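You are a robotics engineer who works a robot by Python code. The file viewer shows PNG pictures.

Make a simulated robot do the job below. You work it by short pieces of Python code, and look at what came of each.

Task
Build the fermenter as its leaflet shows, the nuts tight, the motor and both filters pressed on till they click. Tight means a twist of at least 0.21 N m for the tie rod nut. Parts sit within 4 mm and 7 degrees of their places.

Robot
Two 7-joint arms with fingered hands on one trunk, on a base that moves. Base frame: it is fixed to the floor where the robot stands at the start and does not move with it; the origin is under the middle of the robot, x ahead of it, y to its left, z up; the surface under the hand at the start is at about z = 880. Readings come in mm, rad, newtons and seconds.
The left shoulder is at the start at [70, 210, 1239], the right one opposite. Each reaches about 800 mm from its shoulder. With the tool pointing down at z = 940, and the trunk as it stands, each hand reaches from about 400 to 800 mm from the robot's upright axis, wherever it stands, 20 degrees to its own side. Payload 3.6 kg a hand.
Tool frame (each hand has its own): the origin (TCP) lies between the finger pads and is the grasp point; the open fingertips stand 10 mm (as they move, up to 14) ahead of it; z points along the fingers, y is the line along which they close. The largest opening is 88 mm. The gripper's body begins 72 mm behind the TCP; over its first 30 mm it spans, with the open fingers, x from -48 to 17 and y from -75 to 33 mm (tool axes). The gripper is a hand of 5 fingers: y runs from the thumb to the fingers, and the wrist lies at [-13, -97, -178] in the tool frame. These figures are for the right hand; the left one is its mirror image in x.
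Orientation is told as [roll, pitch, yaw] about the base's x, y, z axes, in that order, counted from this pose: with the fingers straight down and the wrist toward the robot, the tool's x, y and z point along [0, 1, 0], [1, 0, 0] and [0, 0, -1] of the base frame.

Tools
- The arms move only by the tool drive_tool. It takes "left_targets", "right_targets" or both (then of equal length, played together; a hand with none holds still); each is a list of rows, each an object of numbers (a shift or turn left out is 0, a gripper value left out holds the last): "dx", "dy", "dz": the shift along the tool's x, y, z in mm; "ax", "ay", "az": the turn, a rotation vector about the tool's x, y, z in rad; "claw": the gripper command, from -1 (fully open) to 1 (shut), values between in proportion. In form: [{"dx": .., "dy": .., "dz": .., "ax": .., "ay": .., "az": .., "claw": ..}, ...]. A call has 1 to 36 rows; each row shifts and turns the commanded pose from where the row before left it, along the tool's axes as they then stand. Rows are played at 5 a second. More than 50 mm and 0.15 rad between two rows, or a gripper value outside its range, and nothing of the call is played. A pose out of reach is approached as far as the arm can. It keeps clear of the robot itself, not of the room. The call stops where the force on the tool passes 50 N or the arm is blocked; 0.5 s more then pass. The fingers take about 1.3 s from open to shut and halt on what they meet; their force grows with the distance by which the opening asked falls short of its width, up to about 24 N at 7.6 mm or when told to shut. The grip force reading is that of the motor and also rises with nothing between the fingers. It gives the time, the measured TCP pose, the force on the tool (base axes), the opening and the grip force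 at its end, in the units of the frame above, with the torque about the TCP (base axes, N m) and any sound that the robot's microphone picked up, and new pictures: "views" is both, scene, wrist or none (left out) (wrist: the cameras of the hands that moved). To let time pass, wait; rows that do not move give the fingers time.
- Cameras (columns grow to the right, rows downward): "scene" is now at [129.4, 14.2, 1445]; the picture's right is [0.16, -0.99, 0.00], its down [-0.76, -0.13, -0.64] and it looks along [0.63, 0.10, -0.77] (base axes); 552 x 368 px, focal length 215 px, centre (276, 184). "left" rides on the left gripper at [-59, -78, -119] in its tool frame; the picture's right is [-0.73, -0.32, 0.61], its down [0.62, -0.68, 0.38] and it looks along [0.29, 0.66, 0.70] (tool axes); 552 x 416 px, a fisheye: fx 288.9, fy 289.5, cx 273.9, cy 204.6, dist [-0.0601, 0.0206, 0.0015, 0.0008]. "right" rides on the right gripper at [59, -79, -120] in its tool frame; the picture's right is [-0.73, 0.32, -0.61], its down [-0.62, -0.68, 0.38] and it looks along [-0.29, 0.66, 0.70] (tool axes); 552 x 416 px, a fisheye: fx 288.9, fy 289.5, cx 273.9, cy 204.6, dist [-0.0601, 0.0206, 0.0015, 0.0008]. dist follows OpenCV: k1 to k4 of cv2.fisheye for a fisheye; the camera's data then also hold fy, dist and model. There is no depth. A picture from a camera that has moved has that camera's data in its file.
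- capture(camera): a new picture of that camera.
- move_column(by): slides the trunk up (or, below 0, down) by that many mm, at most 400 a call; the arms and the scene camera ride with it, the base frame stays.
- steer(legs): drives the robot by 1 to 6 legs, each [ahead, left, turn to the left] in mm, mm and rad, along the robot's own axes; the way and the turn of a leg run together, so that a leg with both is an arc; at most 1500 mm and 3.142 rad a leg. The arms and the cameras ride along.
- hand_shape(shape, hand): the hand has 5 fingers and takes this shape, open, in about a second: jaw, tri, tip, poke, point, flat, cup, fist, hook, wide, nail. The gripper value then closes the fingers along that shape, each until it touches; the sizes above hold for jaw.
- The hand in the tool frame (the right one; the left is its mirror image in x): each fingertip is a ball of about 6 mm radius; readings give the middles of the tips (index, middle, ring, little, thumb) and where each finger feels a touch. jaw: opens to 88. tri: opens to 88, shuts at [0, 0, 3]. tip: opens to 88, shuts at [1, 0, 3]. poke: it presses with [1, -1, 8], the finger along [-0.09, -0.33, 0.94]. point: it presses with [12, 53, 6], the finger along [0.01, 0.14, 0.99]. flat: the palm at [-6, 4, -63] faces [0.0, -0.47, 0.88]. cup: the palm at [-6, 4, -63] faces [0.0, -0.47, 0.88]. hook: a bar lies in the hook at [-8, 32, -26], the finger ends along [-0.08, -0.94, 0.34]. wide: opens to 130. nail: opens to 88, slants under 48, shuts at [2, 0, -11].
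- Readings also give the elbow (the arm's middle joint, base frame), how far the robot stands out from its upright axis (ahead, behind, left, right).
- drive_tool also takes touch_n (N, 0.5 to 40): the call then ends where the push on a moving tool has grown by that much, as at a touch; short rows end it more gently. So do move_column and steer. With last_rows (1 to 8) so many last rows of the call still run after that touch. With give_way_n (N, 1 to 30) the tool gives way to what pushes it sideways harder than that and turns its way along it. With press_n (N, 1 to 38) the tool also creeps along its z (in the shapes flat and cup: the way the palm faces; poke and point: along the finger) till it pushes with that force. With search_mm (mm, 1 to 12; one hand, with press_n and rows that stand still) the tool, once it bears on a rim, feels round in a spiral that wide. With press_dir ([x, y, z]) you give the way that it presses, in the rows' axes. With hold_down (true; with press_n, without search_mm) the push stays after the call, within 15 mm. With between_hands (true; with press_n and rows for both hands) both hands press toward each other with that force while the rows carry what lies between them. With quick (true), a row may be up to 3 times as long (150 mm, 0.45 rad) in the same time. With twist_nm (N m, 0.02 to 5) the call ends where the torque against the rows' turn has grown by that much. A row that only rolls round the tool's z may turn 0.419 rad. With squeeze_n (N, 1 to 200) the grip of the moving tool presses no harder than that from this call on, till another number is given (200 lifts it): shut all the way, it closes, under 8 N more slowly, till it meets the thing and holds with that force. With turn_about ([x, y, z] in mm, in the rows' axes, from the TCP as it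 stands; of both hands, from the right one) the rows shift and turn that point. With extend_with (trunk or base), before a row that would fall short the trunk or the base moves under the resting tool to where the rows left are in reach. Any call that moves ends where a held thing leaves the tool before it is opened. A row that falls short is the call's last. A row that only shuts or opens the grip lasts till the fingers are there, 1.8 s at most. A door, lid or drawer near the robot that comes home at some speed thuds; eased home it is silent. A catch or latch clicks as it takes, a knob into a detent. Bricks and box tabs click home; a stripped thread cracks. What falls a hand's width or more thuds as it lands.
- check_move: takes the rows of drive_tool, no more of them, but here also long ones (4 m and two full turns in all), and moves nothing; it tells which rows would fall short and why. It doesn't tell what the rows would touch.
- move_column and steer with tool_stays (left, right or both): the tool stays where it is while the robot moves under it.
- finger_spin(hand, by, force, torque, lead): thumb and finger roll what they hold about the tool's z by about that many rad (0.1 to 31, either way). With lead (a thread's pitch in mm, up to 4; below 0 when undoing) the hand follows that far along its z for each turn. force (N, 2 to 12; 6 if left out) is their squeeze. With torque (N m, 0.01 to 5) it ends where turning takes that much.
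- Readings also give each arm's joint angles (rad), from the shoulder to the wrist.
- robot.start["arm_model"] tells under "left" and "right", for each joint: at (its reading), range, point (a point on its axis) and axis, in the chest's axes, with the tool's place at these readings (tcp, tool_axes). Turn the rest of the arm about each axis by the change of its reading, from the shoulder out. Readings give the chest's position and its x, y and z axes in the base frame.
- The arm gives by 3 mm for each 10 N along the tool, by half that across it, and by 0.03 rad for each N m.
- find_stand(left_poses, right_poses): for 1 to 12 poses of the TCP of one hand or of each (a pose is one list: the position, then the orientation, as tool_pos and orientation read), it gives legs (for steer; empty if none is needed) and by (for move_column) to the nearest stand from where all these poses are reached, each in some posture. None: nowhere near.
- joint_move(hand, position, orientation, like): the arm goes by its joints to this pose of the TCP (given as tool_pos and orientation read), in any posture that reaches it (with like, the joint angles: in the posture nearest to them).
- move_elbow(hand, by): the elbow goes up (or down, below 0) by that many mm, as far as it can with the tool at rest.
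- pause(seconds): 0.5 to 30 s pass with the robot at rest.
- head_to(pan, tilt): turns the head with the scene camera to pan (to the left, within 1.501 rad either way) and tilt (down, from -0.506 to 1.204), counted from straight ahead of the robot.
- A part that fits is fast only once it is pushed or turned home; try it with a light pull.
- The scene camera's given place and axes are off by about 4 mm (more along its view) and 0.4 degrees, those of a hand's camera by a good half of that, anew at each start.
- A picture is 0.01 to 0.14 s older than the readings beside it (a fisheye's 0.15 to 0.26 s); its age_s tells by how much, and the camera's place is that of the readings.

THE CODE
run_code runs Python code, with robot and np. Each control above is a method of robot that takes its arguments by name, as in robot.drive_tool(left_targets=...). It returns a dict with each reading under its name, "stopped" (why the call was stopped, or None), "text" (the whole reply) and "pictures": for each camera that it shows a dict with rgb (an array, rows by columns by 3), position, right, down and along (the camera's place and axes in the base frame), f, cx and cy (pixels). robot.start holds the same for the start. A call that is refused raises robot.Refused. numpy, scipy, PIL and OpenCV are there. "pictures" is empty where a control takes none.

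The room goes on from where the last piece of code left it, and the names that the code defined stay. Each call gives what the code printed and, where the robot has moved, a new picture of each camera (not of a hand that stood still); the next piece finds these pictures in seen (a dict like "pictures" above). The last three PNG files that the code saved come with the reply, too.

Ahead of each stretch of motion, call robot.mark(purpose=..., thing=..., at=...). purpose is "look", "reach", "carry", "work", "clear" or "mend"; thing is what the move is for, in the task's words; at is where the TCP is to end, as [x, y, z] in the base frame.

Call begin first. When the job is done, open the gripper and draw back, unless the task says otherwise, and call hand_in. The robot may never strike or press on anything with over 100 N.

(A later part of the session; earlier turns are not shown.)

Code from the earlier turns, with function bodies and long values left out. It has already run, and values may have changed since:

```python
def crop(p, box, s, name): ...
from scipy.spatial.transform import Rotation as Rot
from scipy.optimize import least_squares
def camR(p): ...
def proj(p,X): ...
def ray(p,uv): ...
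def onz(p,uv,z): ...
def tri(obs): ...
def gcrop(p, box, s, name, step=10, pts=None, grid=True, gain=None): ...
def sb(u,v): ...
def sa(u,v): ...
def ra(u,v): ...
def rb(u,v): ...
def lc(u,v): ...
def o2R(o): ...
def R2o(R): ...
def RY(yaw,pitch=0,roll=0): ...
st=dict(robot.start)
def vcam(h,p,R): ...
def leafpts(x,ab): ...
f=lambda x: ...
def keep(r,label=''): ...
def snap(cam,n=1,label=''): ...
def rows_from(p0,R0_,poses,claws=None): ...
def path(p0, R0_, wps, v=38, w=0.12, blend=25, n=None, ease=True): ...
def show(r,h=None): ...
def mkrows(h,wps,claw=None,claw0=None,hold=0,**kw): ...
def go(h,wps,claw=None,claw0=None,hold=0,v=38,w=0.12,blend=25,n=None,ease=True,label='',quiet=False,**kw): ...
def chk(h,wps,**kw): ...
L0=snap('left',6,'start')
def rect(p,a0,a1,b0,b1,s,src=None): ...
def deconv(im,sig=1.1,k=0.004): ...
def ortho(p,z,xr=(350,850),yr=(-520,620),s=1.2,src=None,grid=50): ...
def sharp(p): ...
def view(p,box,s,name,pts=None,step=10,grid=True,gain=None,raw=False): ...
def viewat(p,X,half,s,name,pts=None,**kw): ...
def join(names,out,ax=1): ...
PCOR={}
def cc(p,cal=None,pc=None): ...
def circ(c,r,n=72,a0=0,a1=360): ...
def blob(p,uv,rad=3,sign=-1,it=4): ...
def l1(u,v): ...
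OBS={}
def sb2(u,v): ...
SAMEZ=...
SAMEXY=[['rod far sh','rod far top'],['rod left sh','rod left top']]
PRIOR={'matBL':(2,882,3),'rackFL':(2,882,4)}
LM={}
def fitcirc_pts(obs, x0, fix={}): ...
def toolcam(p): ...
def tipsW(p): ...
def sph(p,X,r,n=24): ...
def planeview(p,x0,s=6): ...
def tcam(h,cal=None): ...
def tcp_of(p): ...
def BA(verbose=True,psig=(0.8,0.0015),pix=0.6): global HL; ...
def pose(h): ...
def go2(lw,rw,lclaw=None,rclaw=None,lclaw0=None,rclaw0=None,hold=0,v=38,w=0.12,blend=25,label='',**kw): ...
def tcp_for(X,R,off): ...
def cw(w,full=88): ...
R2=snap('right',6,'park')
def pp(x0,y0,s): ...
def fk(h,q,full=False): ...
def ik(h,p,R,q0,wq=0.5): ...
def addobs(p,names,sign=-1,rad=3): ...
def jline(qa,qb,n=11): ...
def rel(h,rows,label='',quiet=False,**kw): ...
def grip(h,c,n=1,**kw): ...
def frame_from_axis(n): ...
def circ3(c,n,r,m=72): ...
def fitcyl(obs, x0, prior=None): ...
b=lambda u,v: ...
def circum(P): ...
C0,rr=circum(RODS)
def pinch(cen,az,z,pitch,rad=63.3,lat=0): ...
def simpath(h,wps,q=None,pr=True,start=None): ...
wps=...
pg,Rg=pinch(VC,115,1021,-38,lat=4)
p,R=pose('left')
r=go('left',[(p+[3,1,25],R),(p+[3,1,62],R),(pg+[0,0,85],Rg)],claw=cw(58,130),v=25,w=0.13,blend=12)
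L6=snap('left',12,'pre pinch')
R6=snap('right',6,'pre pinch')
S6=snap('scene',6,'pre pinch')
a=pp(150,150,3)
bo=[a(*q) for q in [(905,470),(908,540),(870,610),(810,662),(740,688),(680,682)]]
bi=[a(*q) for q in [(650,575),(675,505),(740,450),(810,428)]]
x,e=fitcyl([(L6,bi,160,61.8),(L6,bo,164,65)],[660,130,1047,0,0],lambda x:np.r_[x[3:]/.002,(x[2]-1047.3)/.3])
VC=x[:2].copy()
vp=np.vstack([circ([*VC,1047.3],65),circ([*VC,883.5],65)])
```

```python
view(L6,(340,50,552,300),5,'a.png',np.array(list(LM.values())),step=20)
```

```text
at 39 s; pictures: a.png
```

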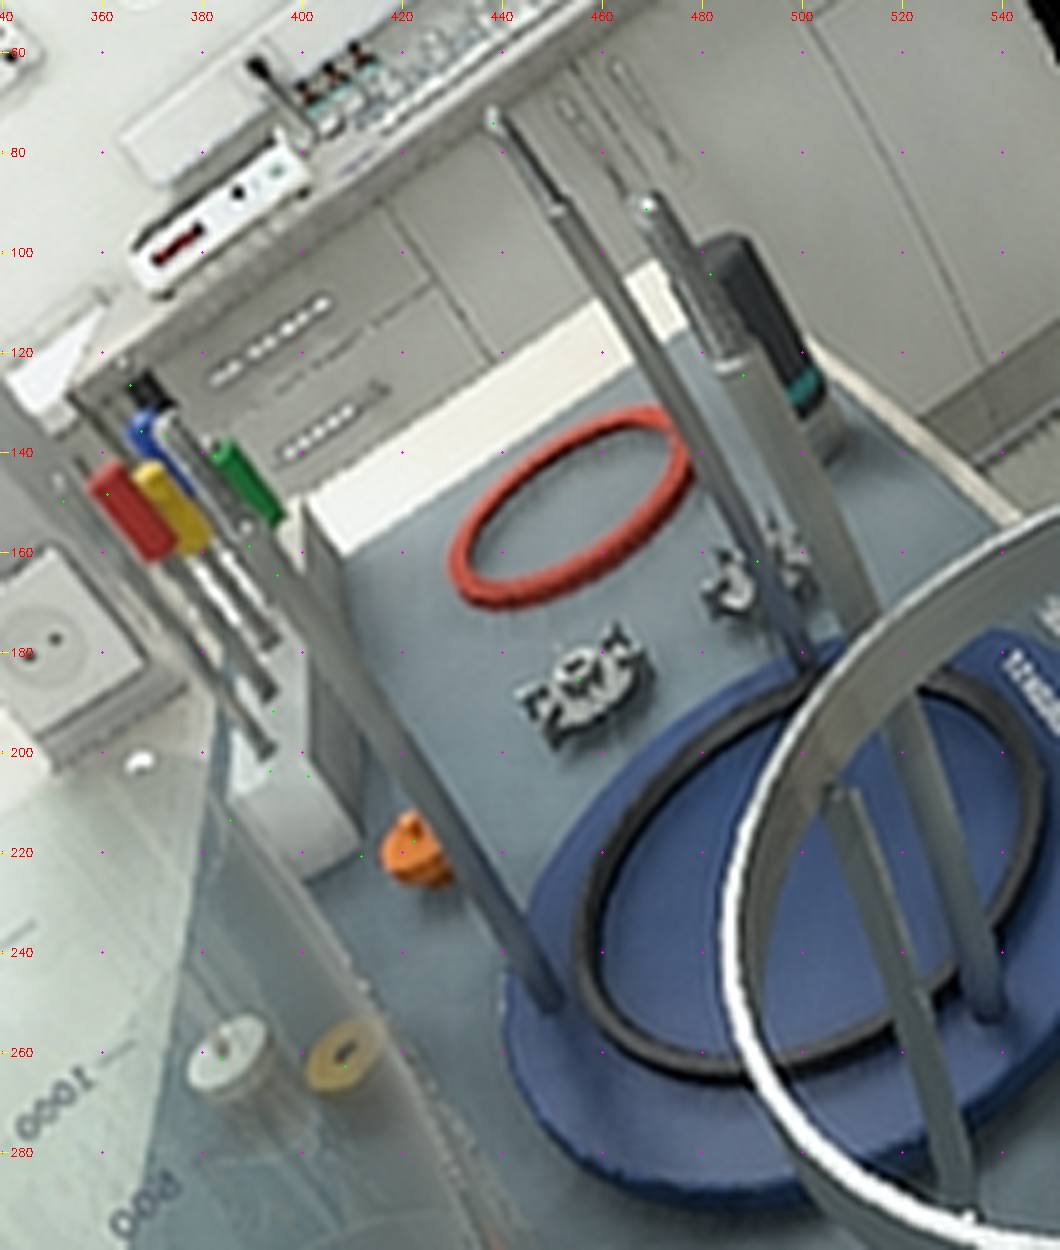

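```python
a=pp(340,50,5)
for k,q in {'white':(221,1042),'orange':(413,820),'imp1':(578,667),'shaft hole':(267,753),'red hole':(268,693),'rod far top':(169,420),'rod left top':(652,199),'rod right top':(495,112),'rod left sh':(737,362),'red top':(105,474),'rackFLtop':(309,758),'rackBLtop':(229,800),'shaft top':(58,474)}.items(): OBS[k].append((L6,a(*q)))
OBS['rod right sh']=[(L6,a(562,208)),(L0,lc(758,175)),(R2,pp(0,0,3)(170,497))]; SAMEZ[2].append('rod right sh'); SAMEXY.append(['rod right sh','rod right top'])
del PRIOR['rackFL']; del OBS['rackFL']; SAMEXY.remove(['rackFL','rackFLtop']); LM.pop('rackFL'); PRIOR['matBL']=(2,882,5)
addobs(R6,['nut1','nut3','imp2','imp1','hole far','plate hub'],-1,3.5)
BA()
b=lambda u,v: pp(110,20,6)(u-724,v); c=pp(225,100,9)
boR=[b(*q) for q in [(787,650),(810,720),(880,770),(960,792),(1030,797),(1100,765)]]; boS=[c(*q) for q in [(215,660),(260,700),(350,718),(440,705),(505,660)]]
for ob in ([(L6,bo,164,65)],[(R6,boR,164,65)],[(S6,boS,164,65)],[(L6,bo,164,65),(R6,boR,164,65),(S6,boS,164,65)]):
    x,e=fitcyl(ob,[660,130,1047,0,0],lambda x:np.r_[x[3:]/.002,(x[2]-164-LM['matBL'][2])/(.3 if len(ob)==1 else 3)]); print(x,e.round(1))
```

```text
nut1 [-1.2 -0.3]; nut3 [-1.7  4.9]; imp2 [-1.4  0.7]; imp1 [-1.4  0.3]; hole far [-1.  -0.9]; plate hub [-0.9 -0.6]; 
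cost 81.65607949678505 479
scene [ 3.04 -0.56 -3.33] [-0.34 -0.1  -0.17]
left [-1.43  0.92 -8.6 ] [ 0.01  0.72 -0.12]
right [ 0.35 -1.   -0.75] [ 0.05  0.21 -0.08]
hand rms 0.3873178359507633 0.35031534484301463 [[5.5, 49.0, 2.8], [-9.0, 49.8, 3.2], [-23.0, 49.8, -0.1], [-0.2, -51.4, 1.3]]
3 scene rms 0.33   [('rod left top', [-0.0, -1.5])]
5 right rms 0.27 [-0.11  0.1  -1.01] [ 0.   -0.05 -0.01] []
4 left rms 0.30 [-0.03  0.37 -0.08] [ 0.05 -0.03  0.07] []
9 left rms 0.40 [-0.45 -0.19  0.11] [ 0.02 -0.09 -0.04] []
10 right rms 0.29 [-0.29 -0.11  0.91] [-0.   -0.   -0.02] []
12 left rms 0.33 [ 0.46 -0.3  -1.04] [ 0.11  0.13 -0.04] []
16 left rms 0.22 [ 0.91  0.63 -0.26] [-0.03  0.06 -0.01] []
17 left rms 0.49 [-0.49  0.74  0.43] [-0.2   0.02 -0.  ] [('shaft top', [0.6, 1.4])]
18 right rms 1.43 [ 0.45 -0.21  0.39] [0.01 0.07 0.03] [('nut3', [0.6, -4.8])]
7 left rms 0.18 [ 0.31 -0.15 -0.12] [ 0.02  0.04 -0.  ] []
11 scene rms 0.27 [-0.05  0.06  0.15] [-0.01 -0.03  0.  ] []
{'nut1': [665.9, 23.1, 904.1], 'nut2': [677.9, 360.5, 904.1], 'nut3': [606.1, 392.1, 904.1], 'teal': [677.0, 322.5, 932.3], 'cage hub': [461.8, 215.7, 919.3], 'plate hub': [480.5, 406.5, 929.9], 'imp2': [486.3, -126.7, 905.9], 'dot1': [667.3, 478.2, 896.4], 'dot2': [672.3, 393.5, 896.4], 'dot3': [679.7, 268.6, 896.4], 'rod far sh': [596.4, 37.1, 1061.2], 'rod left sh': [480.4, 108.8, 1061.1], 'rod left top': [480.3, 108.9, 1092.8], 'rod right top': [489.3, -47.5, 1093.0], 'rod far top': [596.3, 37.0, 1092.9], 'white': [709.2, 4.5, 912.7], 'orange': [638.1, -65.1, 912.9], 'hole far': [563.9, 411.1, 909.3], 'hole right': [456.7, 327.2, 909.3], 'matBL': [724.6, 526.8, 886.2], 'imp1': [568.3, -119.1, 905.9], 'shaft top': [692.0, -127.0, 1063.9], 'shaft hole': [692.5, -127.0, 933.0], 'red top': [695.5, -175.0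, 1046.2], 'red hole': [695.1, -175.3, 933.0], 'blue top': [698.7, -270.4, 1039.9], 'black top': [704.2, -319.9, 1051.7], 'black hole': [703.3, -318.8, 932.9], 'green top': [706.0, -366.4, 988.6], 'motor top': [442.4, -207.7, 974.9], 'rackFLtop': [672.1, -107.6, 932.9], 'rackBLtop': [708.8, -106.4, 932.9], 'rod right sh': [489.4, -47.5, 1061.3]}
[ 664.75  142.49 1050.22    0.     -0.  ] [ 0.2  0.4 -0.2 -0.4  0.   0.6  0.  -0.   0. ]
[ 661.42  147.05 1050.21   -0.     -0.  ] [-0.8  1.4  0.2 -0.9  0.2 -0.1 -0.  -0.  -0. ]
[ 663.71  141.02 1050.21    0.      0.  ] [ 0.2  0.2 -0.5 -0.   0.3  0.   0.   0. ]
[ 662.81  144.12 1053.43   -0.     -0.  ] [-0.6 -0.1 -0.5 -0.4  0.   0.5  0.2  2.2  0.5 -1.1 -0.5 -1.3 -0.3  0.3  0.2  1.1  1.5 -0.  -0.   1.1]
at 39 s; pictures: none, as the robot has not moved
```

```python
OBS['nut3']=[o for o in OBS['nut3'] if o[0] is not R6]
VC=np.array([663.2,143.5])
pg,Rg=pinch(VC,115,1024,-38,lat=4)
robot.mark(purpose='reach',thing='glass vessel',at=pg.round().tolist())
r=go('left',[(pg+[0,0,65],Rg),(pg+[0,0,52],Rg)],v=25,blend=10,quiet=True)
r=go('left',[(pg,Rg)],v=8,touch_n=3); print(r.get('left_touch'))
L7=snap('left',12,'astride'); R7=snap('right',6,'astride')
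vp=np.vstack([circ([*VC,1051],65),circ([*VC,886.5],65)])
view(L7,(180,110,470,400),3.5,'a.png',vp,step=20); view(R7,(110,10,250,170),6,'b.png',vp)
```

```text
left pos [630.0, 201.9, 1027.0] ori [  0.2 -37.8 -65.1] F [0.5, -0.4, 0.0] T [0.01, -0.01, 0.0] w 59.3 gf 0.1
t 42.6 stopped: None ["left joints allow a turn about the tool's z of: [0.524, -0.698]"]
None
at 43 s; pictures: scene, left, a.png, b.png
```

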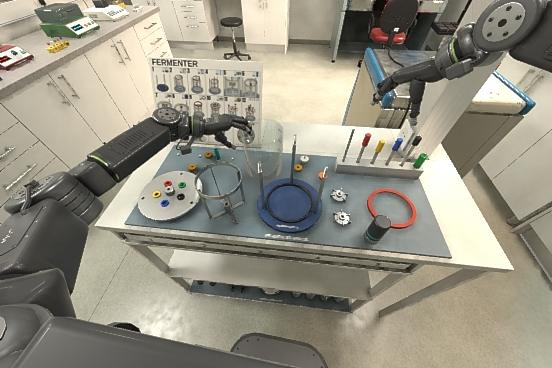

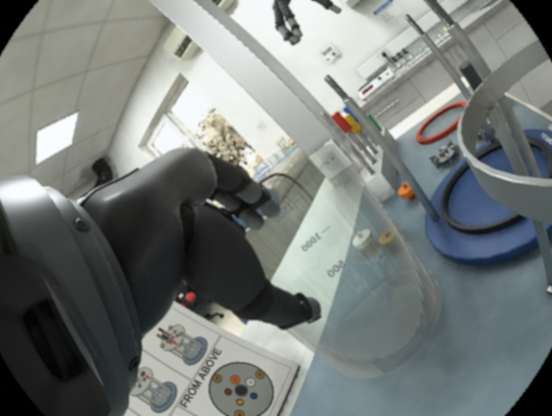

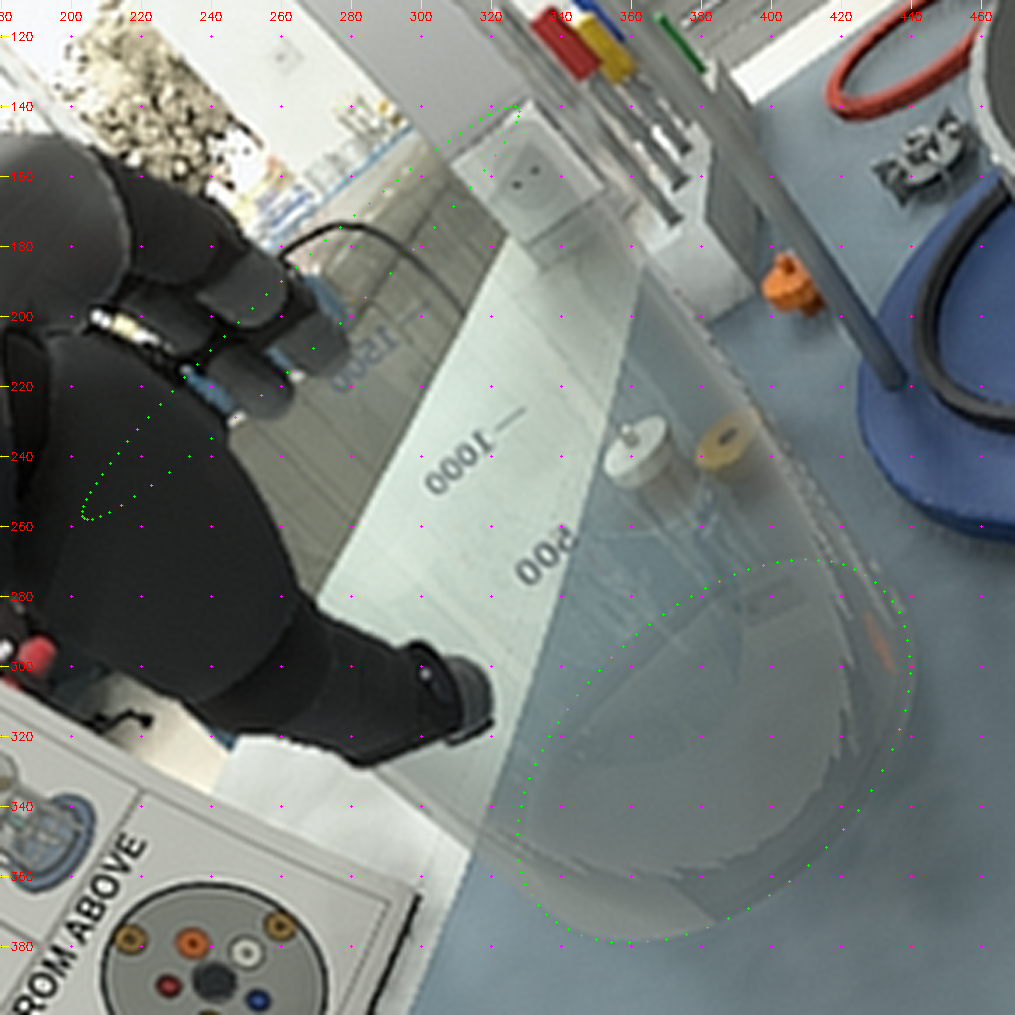

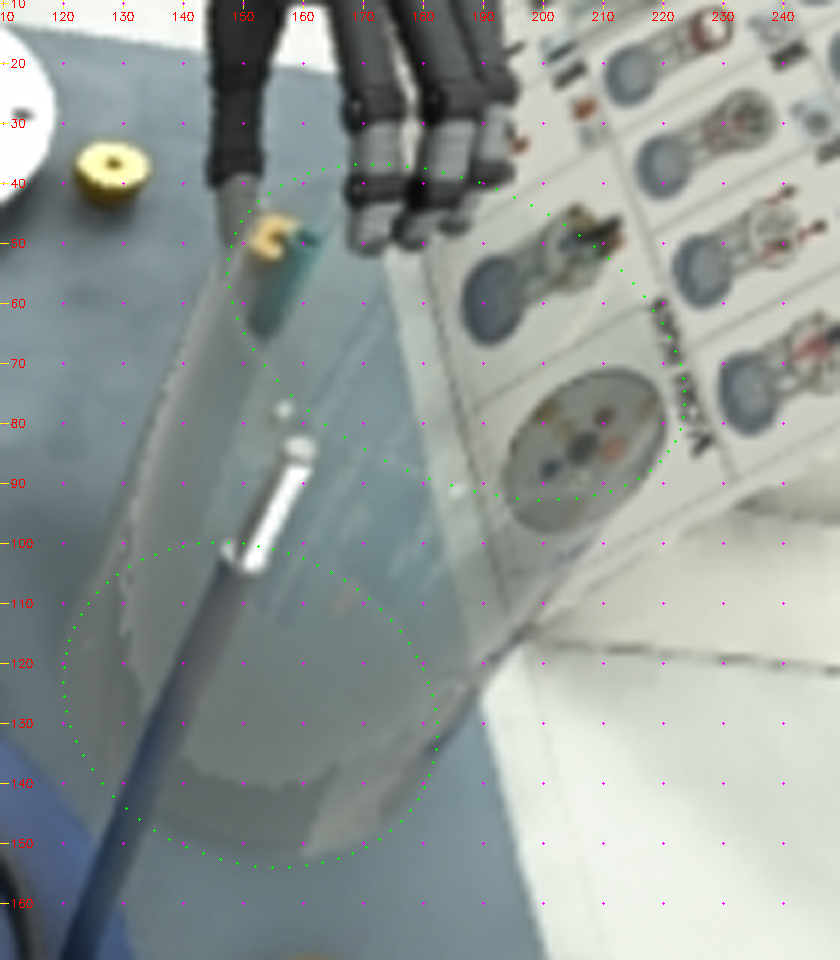

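```python
p,R=pose('left'); d=R.T@np.array([0,0,-4.])
r=rel('left',[dict(dx=d[0],dy=d[1],dz=d[2],claw=cw(45,130)),dict(claw=1.0),dict(dx=0.)]); print(r['left_touch'],r['left_fingertips'])
def w2t(h,v): return pose(h)[1].T@np.array(v,float)
def touchW(h):
    p,R=pose(h); return [None if t is None else (p+R@np.array(t)).round(1).tolist() for t in st.get(h+'_touch') or []]
print(touchW('left'))
robot.mark(purpose='carry',thing='glass vessel',at=[520,98,1035])
p,R=pose('left')
r=go('left',[(p+[0,0,30],R)],v=7,hold=3); print(r['left_mean force'],r['left_touch'],r['left_fingertips'])
L8=snap('left',12,'pinch lifted'); R8=snap('right',6,'pinch lifted'); S8=snap('scene',6,'pinch lifted')
view(L8,(180,110,470,400),3.5,'a.png',step=20)
view(S8,(225,100,305,190),9,'b1.png'); view(R8,(110,10,250,160),6,'b2.png'); join(['b1.png','b2.png'],'b.png')
```

```text
left pos [631.9, 199.6, 1024.4] ori [  0.2 -37.2 -65.2] F [-0.6, -0.6, -0.5] T [0.26, 0.12, -0.03] w 3.4 gf 23.8
t 46.3 stopped: None ["left joints allow a turn about the tool's z of: [0.524, -0.698]"]
[[-3.4, 17.1, -18.7], [11.2, 0.0, 1.2], [21.9, 9.2, -3.7], None, [-0.6, -3.1, 3.7]] [[-2.2, 7.2, 2.3], [12.2, 3.7, 2.7], [23.1, 7.6, -0.5], [36.3, 20.6, -10.3], [-0.2, -5.0, 1.2]]
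[[629.7, 196.1, 1049.6], [642.4, 203.7, 1023.5], [653.9, 204.2, 1033.0], None, [631.3, 199.6, 1019.6]]
left pos [632.2, 200.0, 1054.0] ori [  0.7 -37.6 -65.3] F [-0.4, -0.4, -6.3] T [0.35, 0.27, 0.0] w 3.8 gf 23.9
t 49.2 stopped: None ["left joints allow a turn about the tool's z of: [0.524, -0.698]"]
[-0.15, -0.14, -6.61] [[-5.7, 17.6, -17.5], [8.3, 1.3, 0.5], [24.9, 5.2, -3.8], [35.6, 17.5, -15.5], [0.4, -3.4, 4.2]] [[-3.9, 8.4, 2.2], [8.2, 4.0, 3.3], [23.1, 7.6, -0.5], [36.6, 19.3, -10.0], [-0.4, -6.0, 2.0]]
at 49 s; pictures: scene, left, a.png, b.png
```

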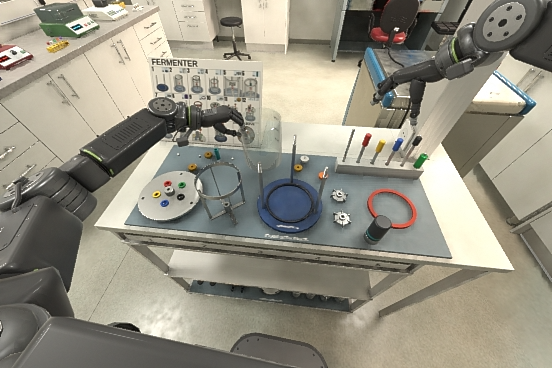

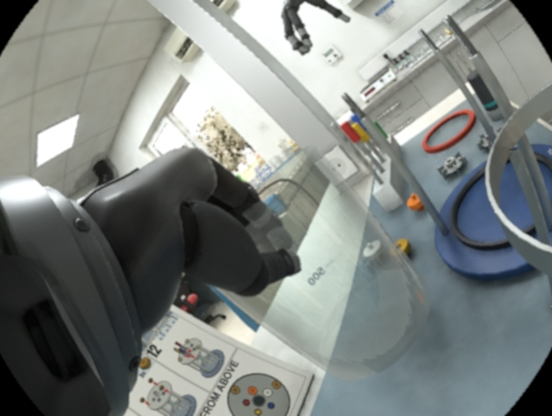

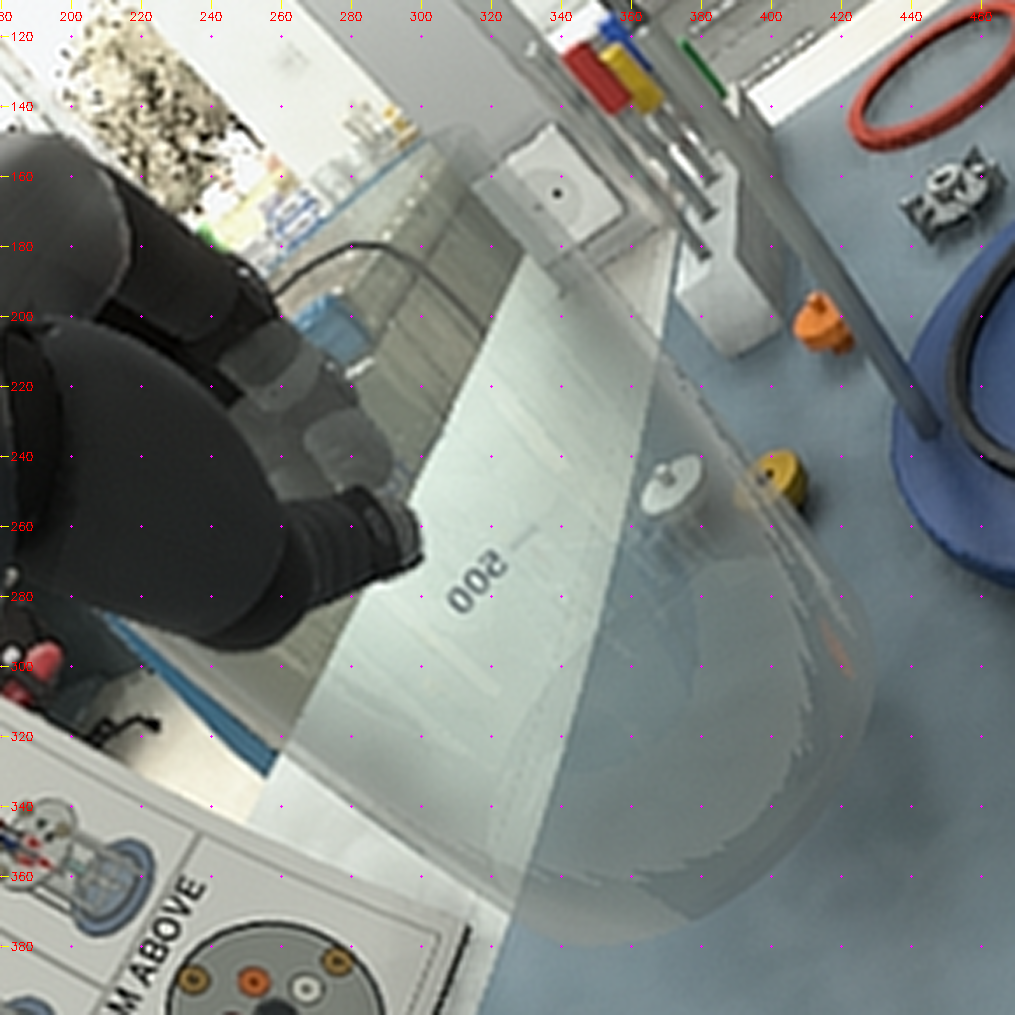

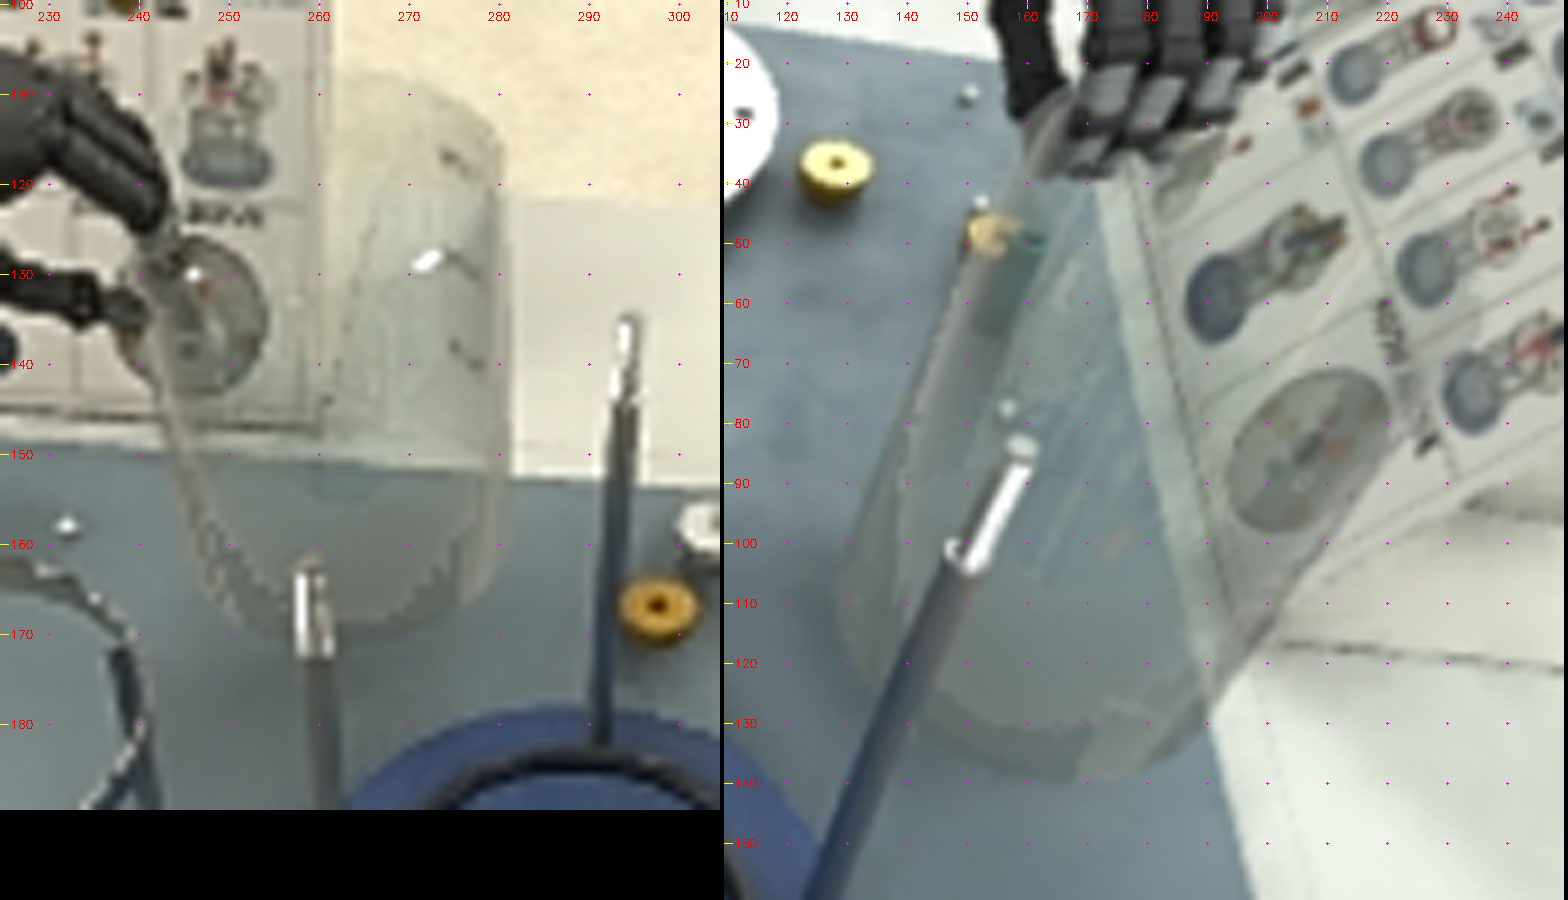

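```python
def fitcyl2(obs,sil,x0,prior=None):
    rs=[(cc(p),np.array([ray(cc(p),uv) for uv in uvs]),h,r) for p,uvs,h,r in obs]
    ss=[(cc(p),np.array([ray(cc(p),uv) for uv in uvs]),r) for p,uvs,r in sil]
    def f(x):
        n=np.array([x[3],x[4],1.]); n/=np.linalg.norm(n); out=[]; dr=x[5] if len(x)>5 else 0
        for c,d,h,r in rs:
            C=x[:3]-n*h; o=c['position']; t=((C-o)@n)/(d@n); q=o+d*t[:,None]; rr=np.linalg.norm(q-C,axis=1)
            e=(q-C)/rr[:,None]; k=np.sqrt(1+((e*d).sum(1)/(d@n))**2)   # foreshortening
            out.append((rr-r-dr)*c['f']/t/k)
        for c,d,r in ss:
            m=np.cross(d,n); m/=np.linalg.norm(m,axis=1)[:,None]; w=x[:3]-c['position']
            out.append((np.abs(m@w)-r-dr)*c['f']/np.linalg.norm(w))
        if prior is not None: out.append(prior(x))
        return np.concatenate(out)
    r=least_squares(f,np.array(x0,float),loss='soft_l1',f_scale=.7,x_scale=[1,1,1,.01,.01,1][:len(x0)]); return r.x,r.fun
def register(p,names,signs=None,rad=3.5):
    # pose correction of one picture from known landmarks (blobs)
    obs=[]
    for k in names:
        uv=proj(cc(p),LM[k])[0]; obs.append((LM[k],blob(p,uv,rad,1 if k.startswith('dot') else -1)))
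    return regpts(p,obs)
def regpts(p,obs,sig=(0.9,0.002)):
    X=np.array([o[0] for o in obs]); U=np.array([o[1] for o in obs])
    f=lambda d: np.r_[(proj(cc(p,None,d),X)-U).ravel()/.5,d/np.r_[[sig[0]]*3,[sig[1]]*3]]
    r=least_squares(f,np.zeros(6),loss='soft_l1',x_scale=[1,1,1,.002,.002,.002]); PCOR[p['id']]=r.x; print('reg',p['cam'],r.x[:3],np.degrees(r.x[3:]),'res',(r.fun[:-6]*.5).round(1))
a=pp(180,110,3.5); b=lambda u,v: pp(110,10,6)(u-724,v); c=pp(225,100,9)
regpts(L8,[(LM['white'],a(664,474)),(LM['orange'],a(818,299)),(LM['nut1'],a(769,473)),(LM['imp1'],a(947,180)),(LM['shaft hole'],a(706,256))])
register(R8,['nut1','imp1','imp2','hole far','dot1'])
boL=[a(*q) for q in [(875,660),(865,745),(810,830),(740,895),(670,935),(600,947),(550,935)]]
siL=[a(*q) for q in [(130,640),(250,735),(400,850),(500,915),(585,255),(700,405),(800,520)]]
boR=[b(*q) for q in [(838,590),(855,665),(920,735),(1010,772),(1100,782),(1165,760)]]
siR=[b(*q) for q in [(940,280),(890,430),(850,530),(1290,600),(1240,680)]]
boS=[c(*q) for q in [(215,595),(270,635),(370,640),(450,622),(495,580)]]
siS=[c(*q) for q in [(165,450),(190,540),(508,200),(512,350),(511,480)]]
x,e=fitcyl2([(L8,boL,164,65),(R8,boR,164,65),(S8,boS,164,65)],[(L8,siL,65),(R8,siR,65),(S8,siS,65)],[663,143,1080,0,0,0]); print(x,np.degrees(x[3:5]),e.round(1))
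n=np.r_[x[3:5],1]/np.linalg.norm(np.r_[x[3:5],1]); bc=x[:3]-164*n; p,R=pose('left')
VB_t=R.T@(bc-p); VN_t=R.T@n; print('bottom',bc,'in tool',VB_t,VN_t,tcp_of(L8)[0]-p)
```

```text
reg left [-0.36  0.77  0.01] [-0.04 -0.03 -0.  ] res [ 0.8  0.   0.2  0.4 -1.4  1.6 -0.5 -0.6  0.  -0.3]
reg right [-0.11 -0.55  0.74] [ 0.01  0.01 -0.04] res [ 0.1 -0.1  0.2 -0.2  0.  -0.2  0.   0.2 -0.3  0.3]
[ 671.49  154.41 1086.15   -0.01    0.04    0.06] [-0.41  2.46] [ 0.   1.6 -0.  -0.4  0.3 -0.4 -1.7 -0.1  0.3  0.2 -0.6 -0.1 -0.4 -0.9 -0.  -0.2  0.9  0.5  0.  -0.4  0.9  0.5 -0.1 -2.6 -0.2  2.3  0.2  0.7 -0.   0.5 -0.5
 -1.2  0.6  0.6 -0. ]
bottom [672.66 147.39 922.31] in tool [ 12.92 -29.05 144.  ] [ 0.02  0.58 -0.82] [0.6  0.85 0.48]
at 49 s; pictures: none, as the robot has not moved
```

```python
RODS=[LM[k] for k in('rod far top','rod left top','rod right top')]; C0,rr=circum(RODS); print(C0,rr)
def level(R,n_t):
    n=R@n_t; ax=np.cross(n,[0,0,1.]); s=np.linalg.norm(ax)
    return R if s<1e-9 else Rot.from_rotvec(ax/s*np.arcsin(s)).as_matrix()@R
def Rz(d): return Rot.from_euler('z',d,degrees=True).as_matrix()
def objpath(h,off,wps,**kw):
    p,R=pose(h); ps=path(p+R@off,R,wps,**kw); return [(q-Q@off,Q) for q,Q in ps]
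def goobj(h,off,wps,v=30,w=0.1,blend=25,hold=0,label='',check=False,claw=None,quiet=False,ease=True,**kw):
    ps=objpath(h,np.array(off,float),wps,v=v,w=w,blend=blend,ease=ease); rows=rows_from(*pose(h),ps,None if claw is None else [claw]*len(ps))+[dict(dx=0.)]*hold
    if check: print(len(rows),robot.check_move(**{h+'_targets':rows})['text'][:400]); return
    r=keep(robot.drive_tool(**{h+'_targets':rows},**kw),label)
    if not quiet: show(r,h)
    return r
p,R=pose('left'); R1=level(R,VN_t); R2_=Rz(-41)@R1; print(np.degrees(R2o(R2_)))
wps=[((bc[0],bc[1],1125),R1),((*C0,1130),R2_),((*C0,1108),R2_)]
goobj('left',VB_t,wps+[((*C0,895),R2_)],check=True)
print(np.array([*C0,897])-R2_@VB_t)
```

```text
[513.14  32.37] 83.31547795419708
[   1.55  -35.18 -106.79]
24 every row is in reach
left fingertips at the last pose, as now bent (base frame): [[508.0, 88.0, 1032.0], [520.0, 87.0, 1029.0], [534.0, 82.0, 1035.0], [545.0, 75.0, 1049.0], [514.0, 98.0, 1024.0]]
[ 514.1    93.7  1031.11]
at 49 s; pictures: scene
```

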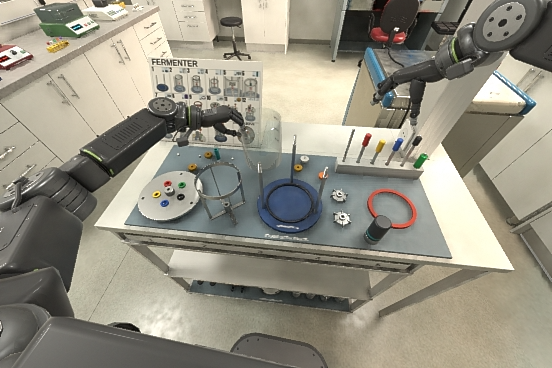

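```python
robot.mark(purpose='carry',thing='glass vessel',at=[514,94,1031])
r=goobj('left',VB_t,wps,v=30,w=0.09,blend=20,hold=2); print(r['left_mean force'],r['left_touch'])
L9=snap('left',12,'vessel above'); R9=snap('right',6,'vessel above'); S9=snap('scene',6,'vessel above')
def vesselpts():
    p,R=pose('left'); b=p+R@VB_t; n=R@VN_t; return np.vstack([circ3(b,n,65),circ3(b+164*n,n,65)])
vp=np.vstack([vesselpts(),np.array(RODS)])
view(L9,(180,110,552,416),3,'a.png',vp,step=20)
view(S9,(235,50,355,200),6,'b1.png',vp); view(R9,(0,0,200,200),4.5,'b2.png',vp,step=20); join(['b1.png','b2.png'],'b.png')
```

```text
left pos [516.1, 94.6, 1242.3] ori [   1.7  -35.3 -106.7] F [-0.8, 0.3, -6.0] T [0.42, 0.01, 0.03] w 1.3 gf 24.1
t 53.0 stopped: None ["left joints allow a turn about the tool's z of: [0.0, -3.142]"]
[-0.26, -0.22, -7.47] [[-9.1, 16.5, -16.4], [10.6, -1.0, 0.2], [23.1, 4.3, -4.2], [37.5, 18.3, -17.6], [0.2, -4.1, 4.3]]
at 53 s; pictures: scene, left, a.png, b.png
```

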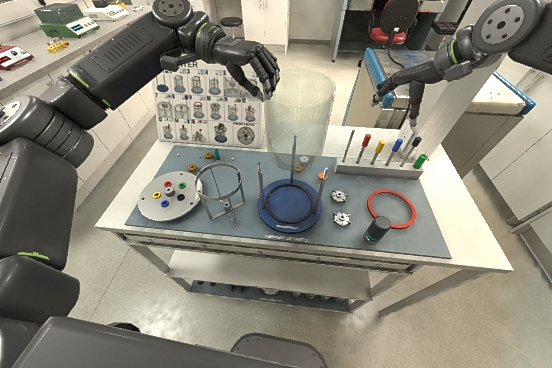

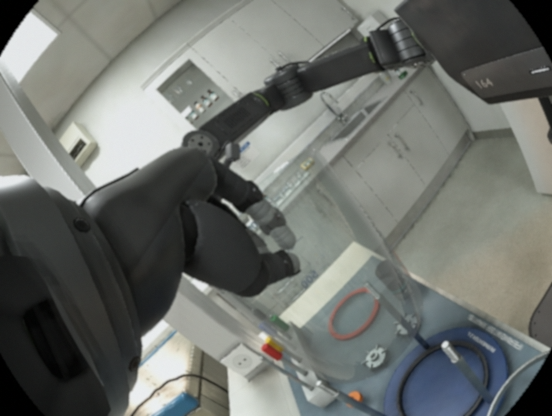

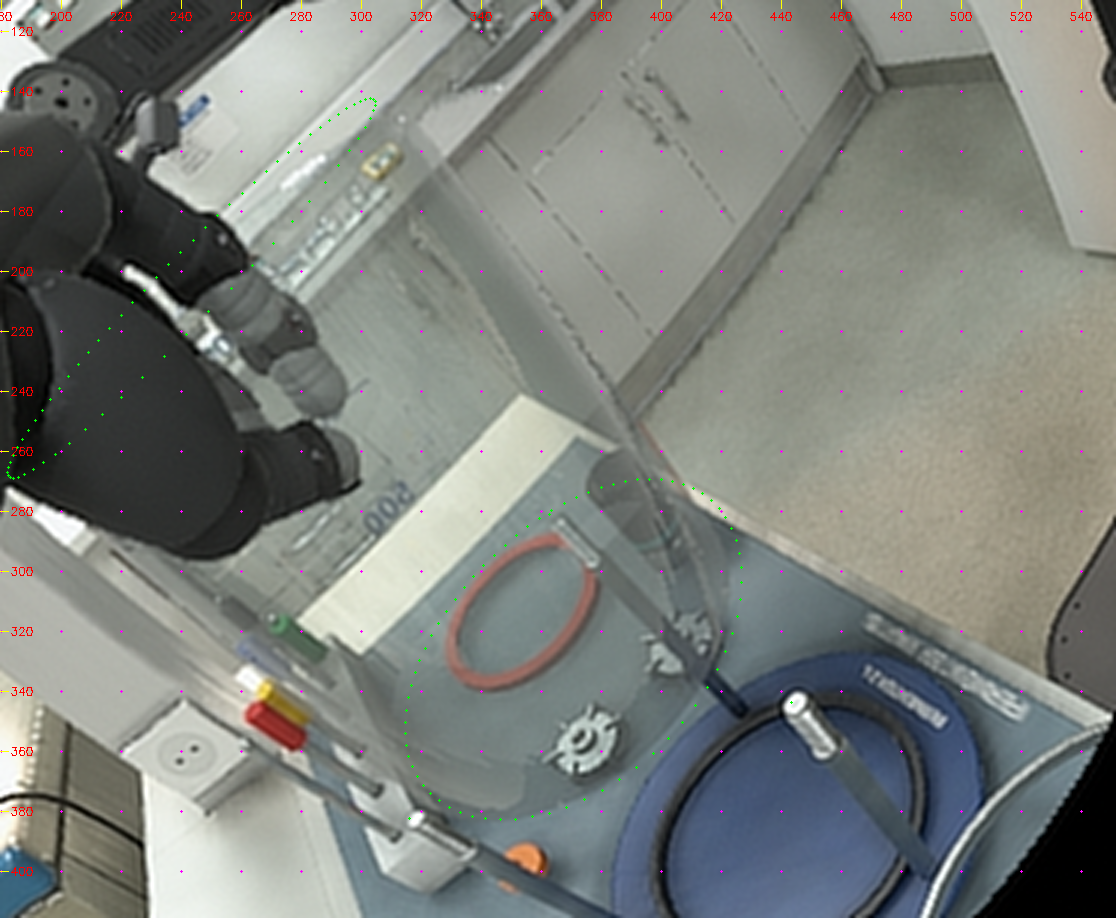

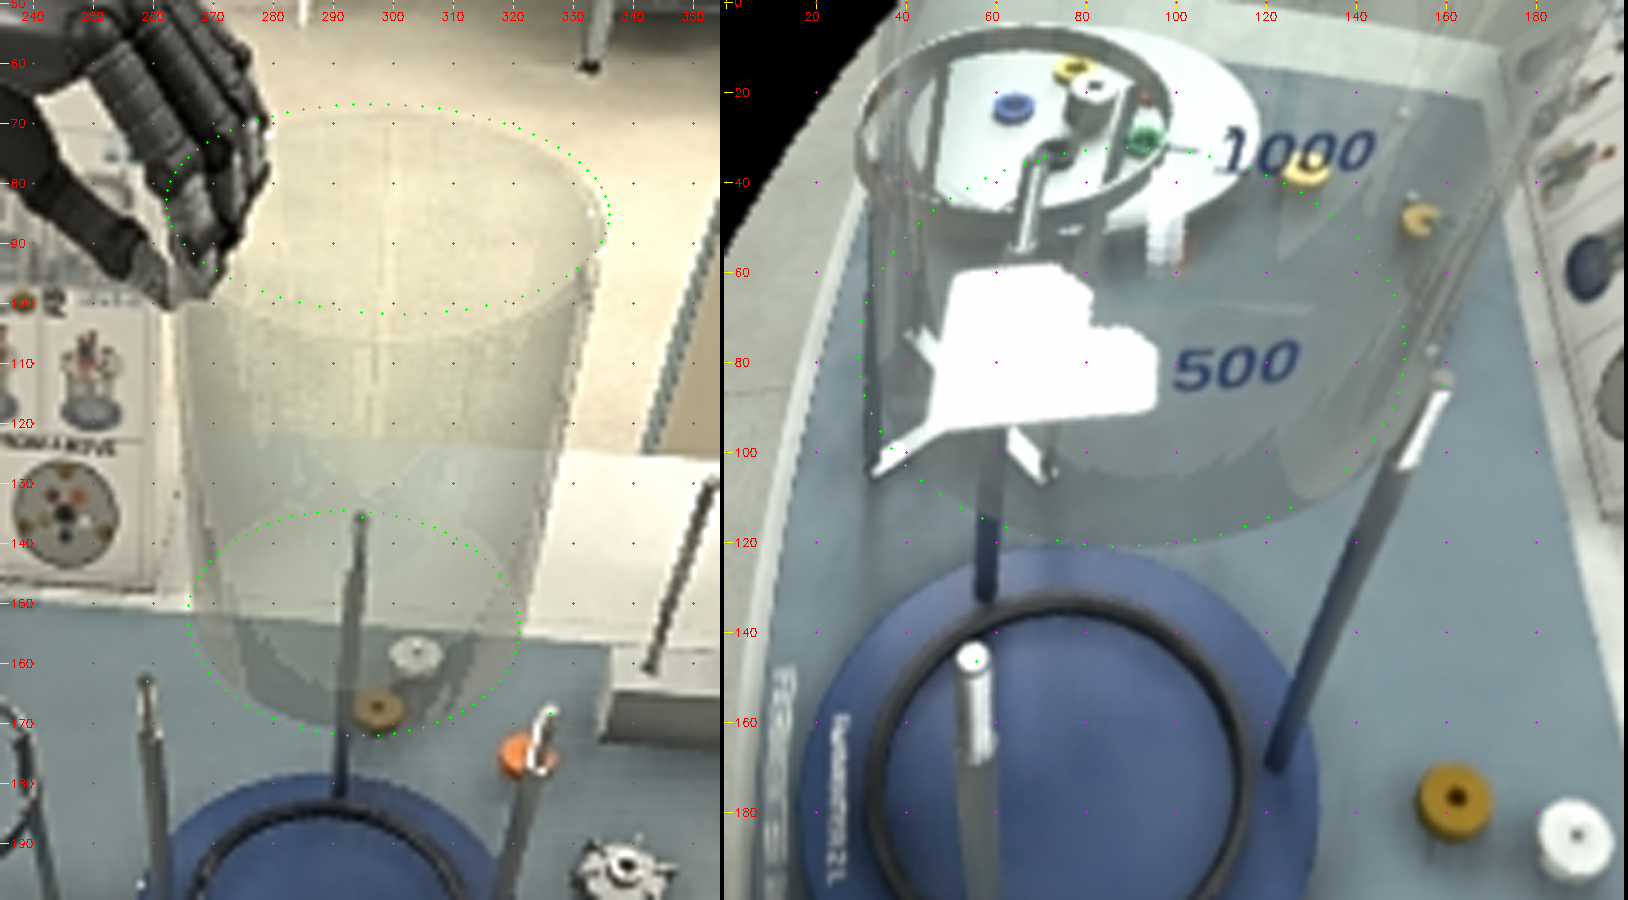

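```python
r=goobj('left',VB_t,[((*C0,918),R2_)],v=25,hold=2); print(r['left_mean force'],r['left_touch'])
L10=snap('left',12,'vessel low'); R10=snap('right',6,'vessel low'); S10=snap('scene',6,'vessel low')
register(R10,['nut1','imp1','imp2','hole far','dot1'])
vp=np.vstack([vesselpts(),np.array(RODS),circ([*C0,903],67,40),circ([*C0,903],74.5,40)])
view(L10,(280,230,480,416),5,'a.png',vp,step=20)
view(S10,(250,130,335,240),8,'b1.png',vp); view(R10,(10,50,160,240),5,'b2.png',vp,step=20); join(['b1.png','b2.png'],'b.png')
```

```text
left pos [513.0, 93.7, 1052.8] ori [   1.1  -35.4 -106.3] F [-0.3, -0.5, -6.7] T [0.41, -0.02, 0.01] w 2.0 gf 23.8
t 55.7 stopped: None ["left joints allow a turn about the tool's z of: [0.175, -1.396]"]
[-0.16, -0.24, -7.03] [[-9.3, 15.9, -15.7], [9.6, -0.2, 0.4], [22.5, 4.3, -4.3], [37.3, 16.7, -17.4], [-0.2, -4.2, 3.8]]
reg right [-0.31 -0.73  0.32] [ 0.02 -0.01 -0.03] res [ 0.3 -0.2  0.  -0.1 -0.1 -0.2 -0.8  0.8  0.1  0.1]
at 56 s; pictures: scene, left, a.png, b.png
```

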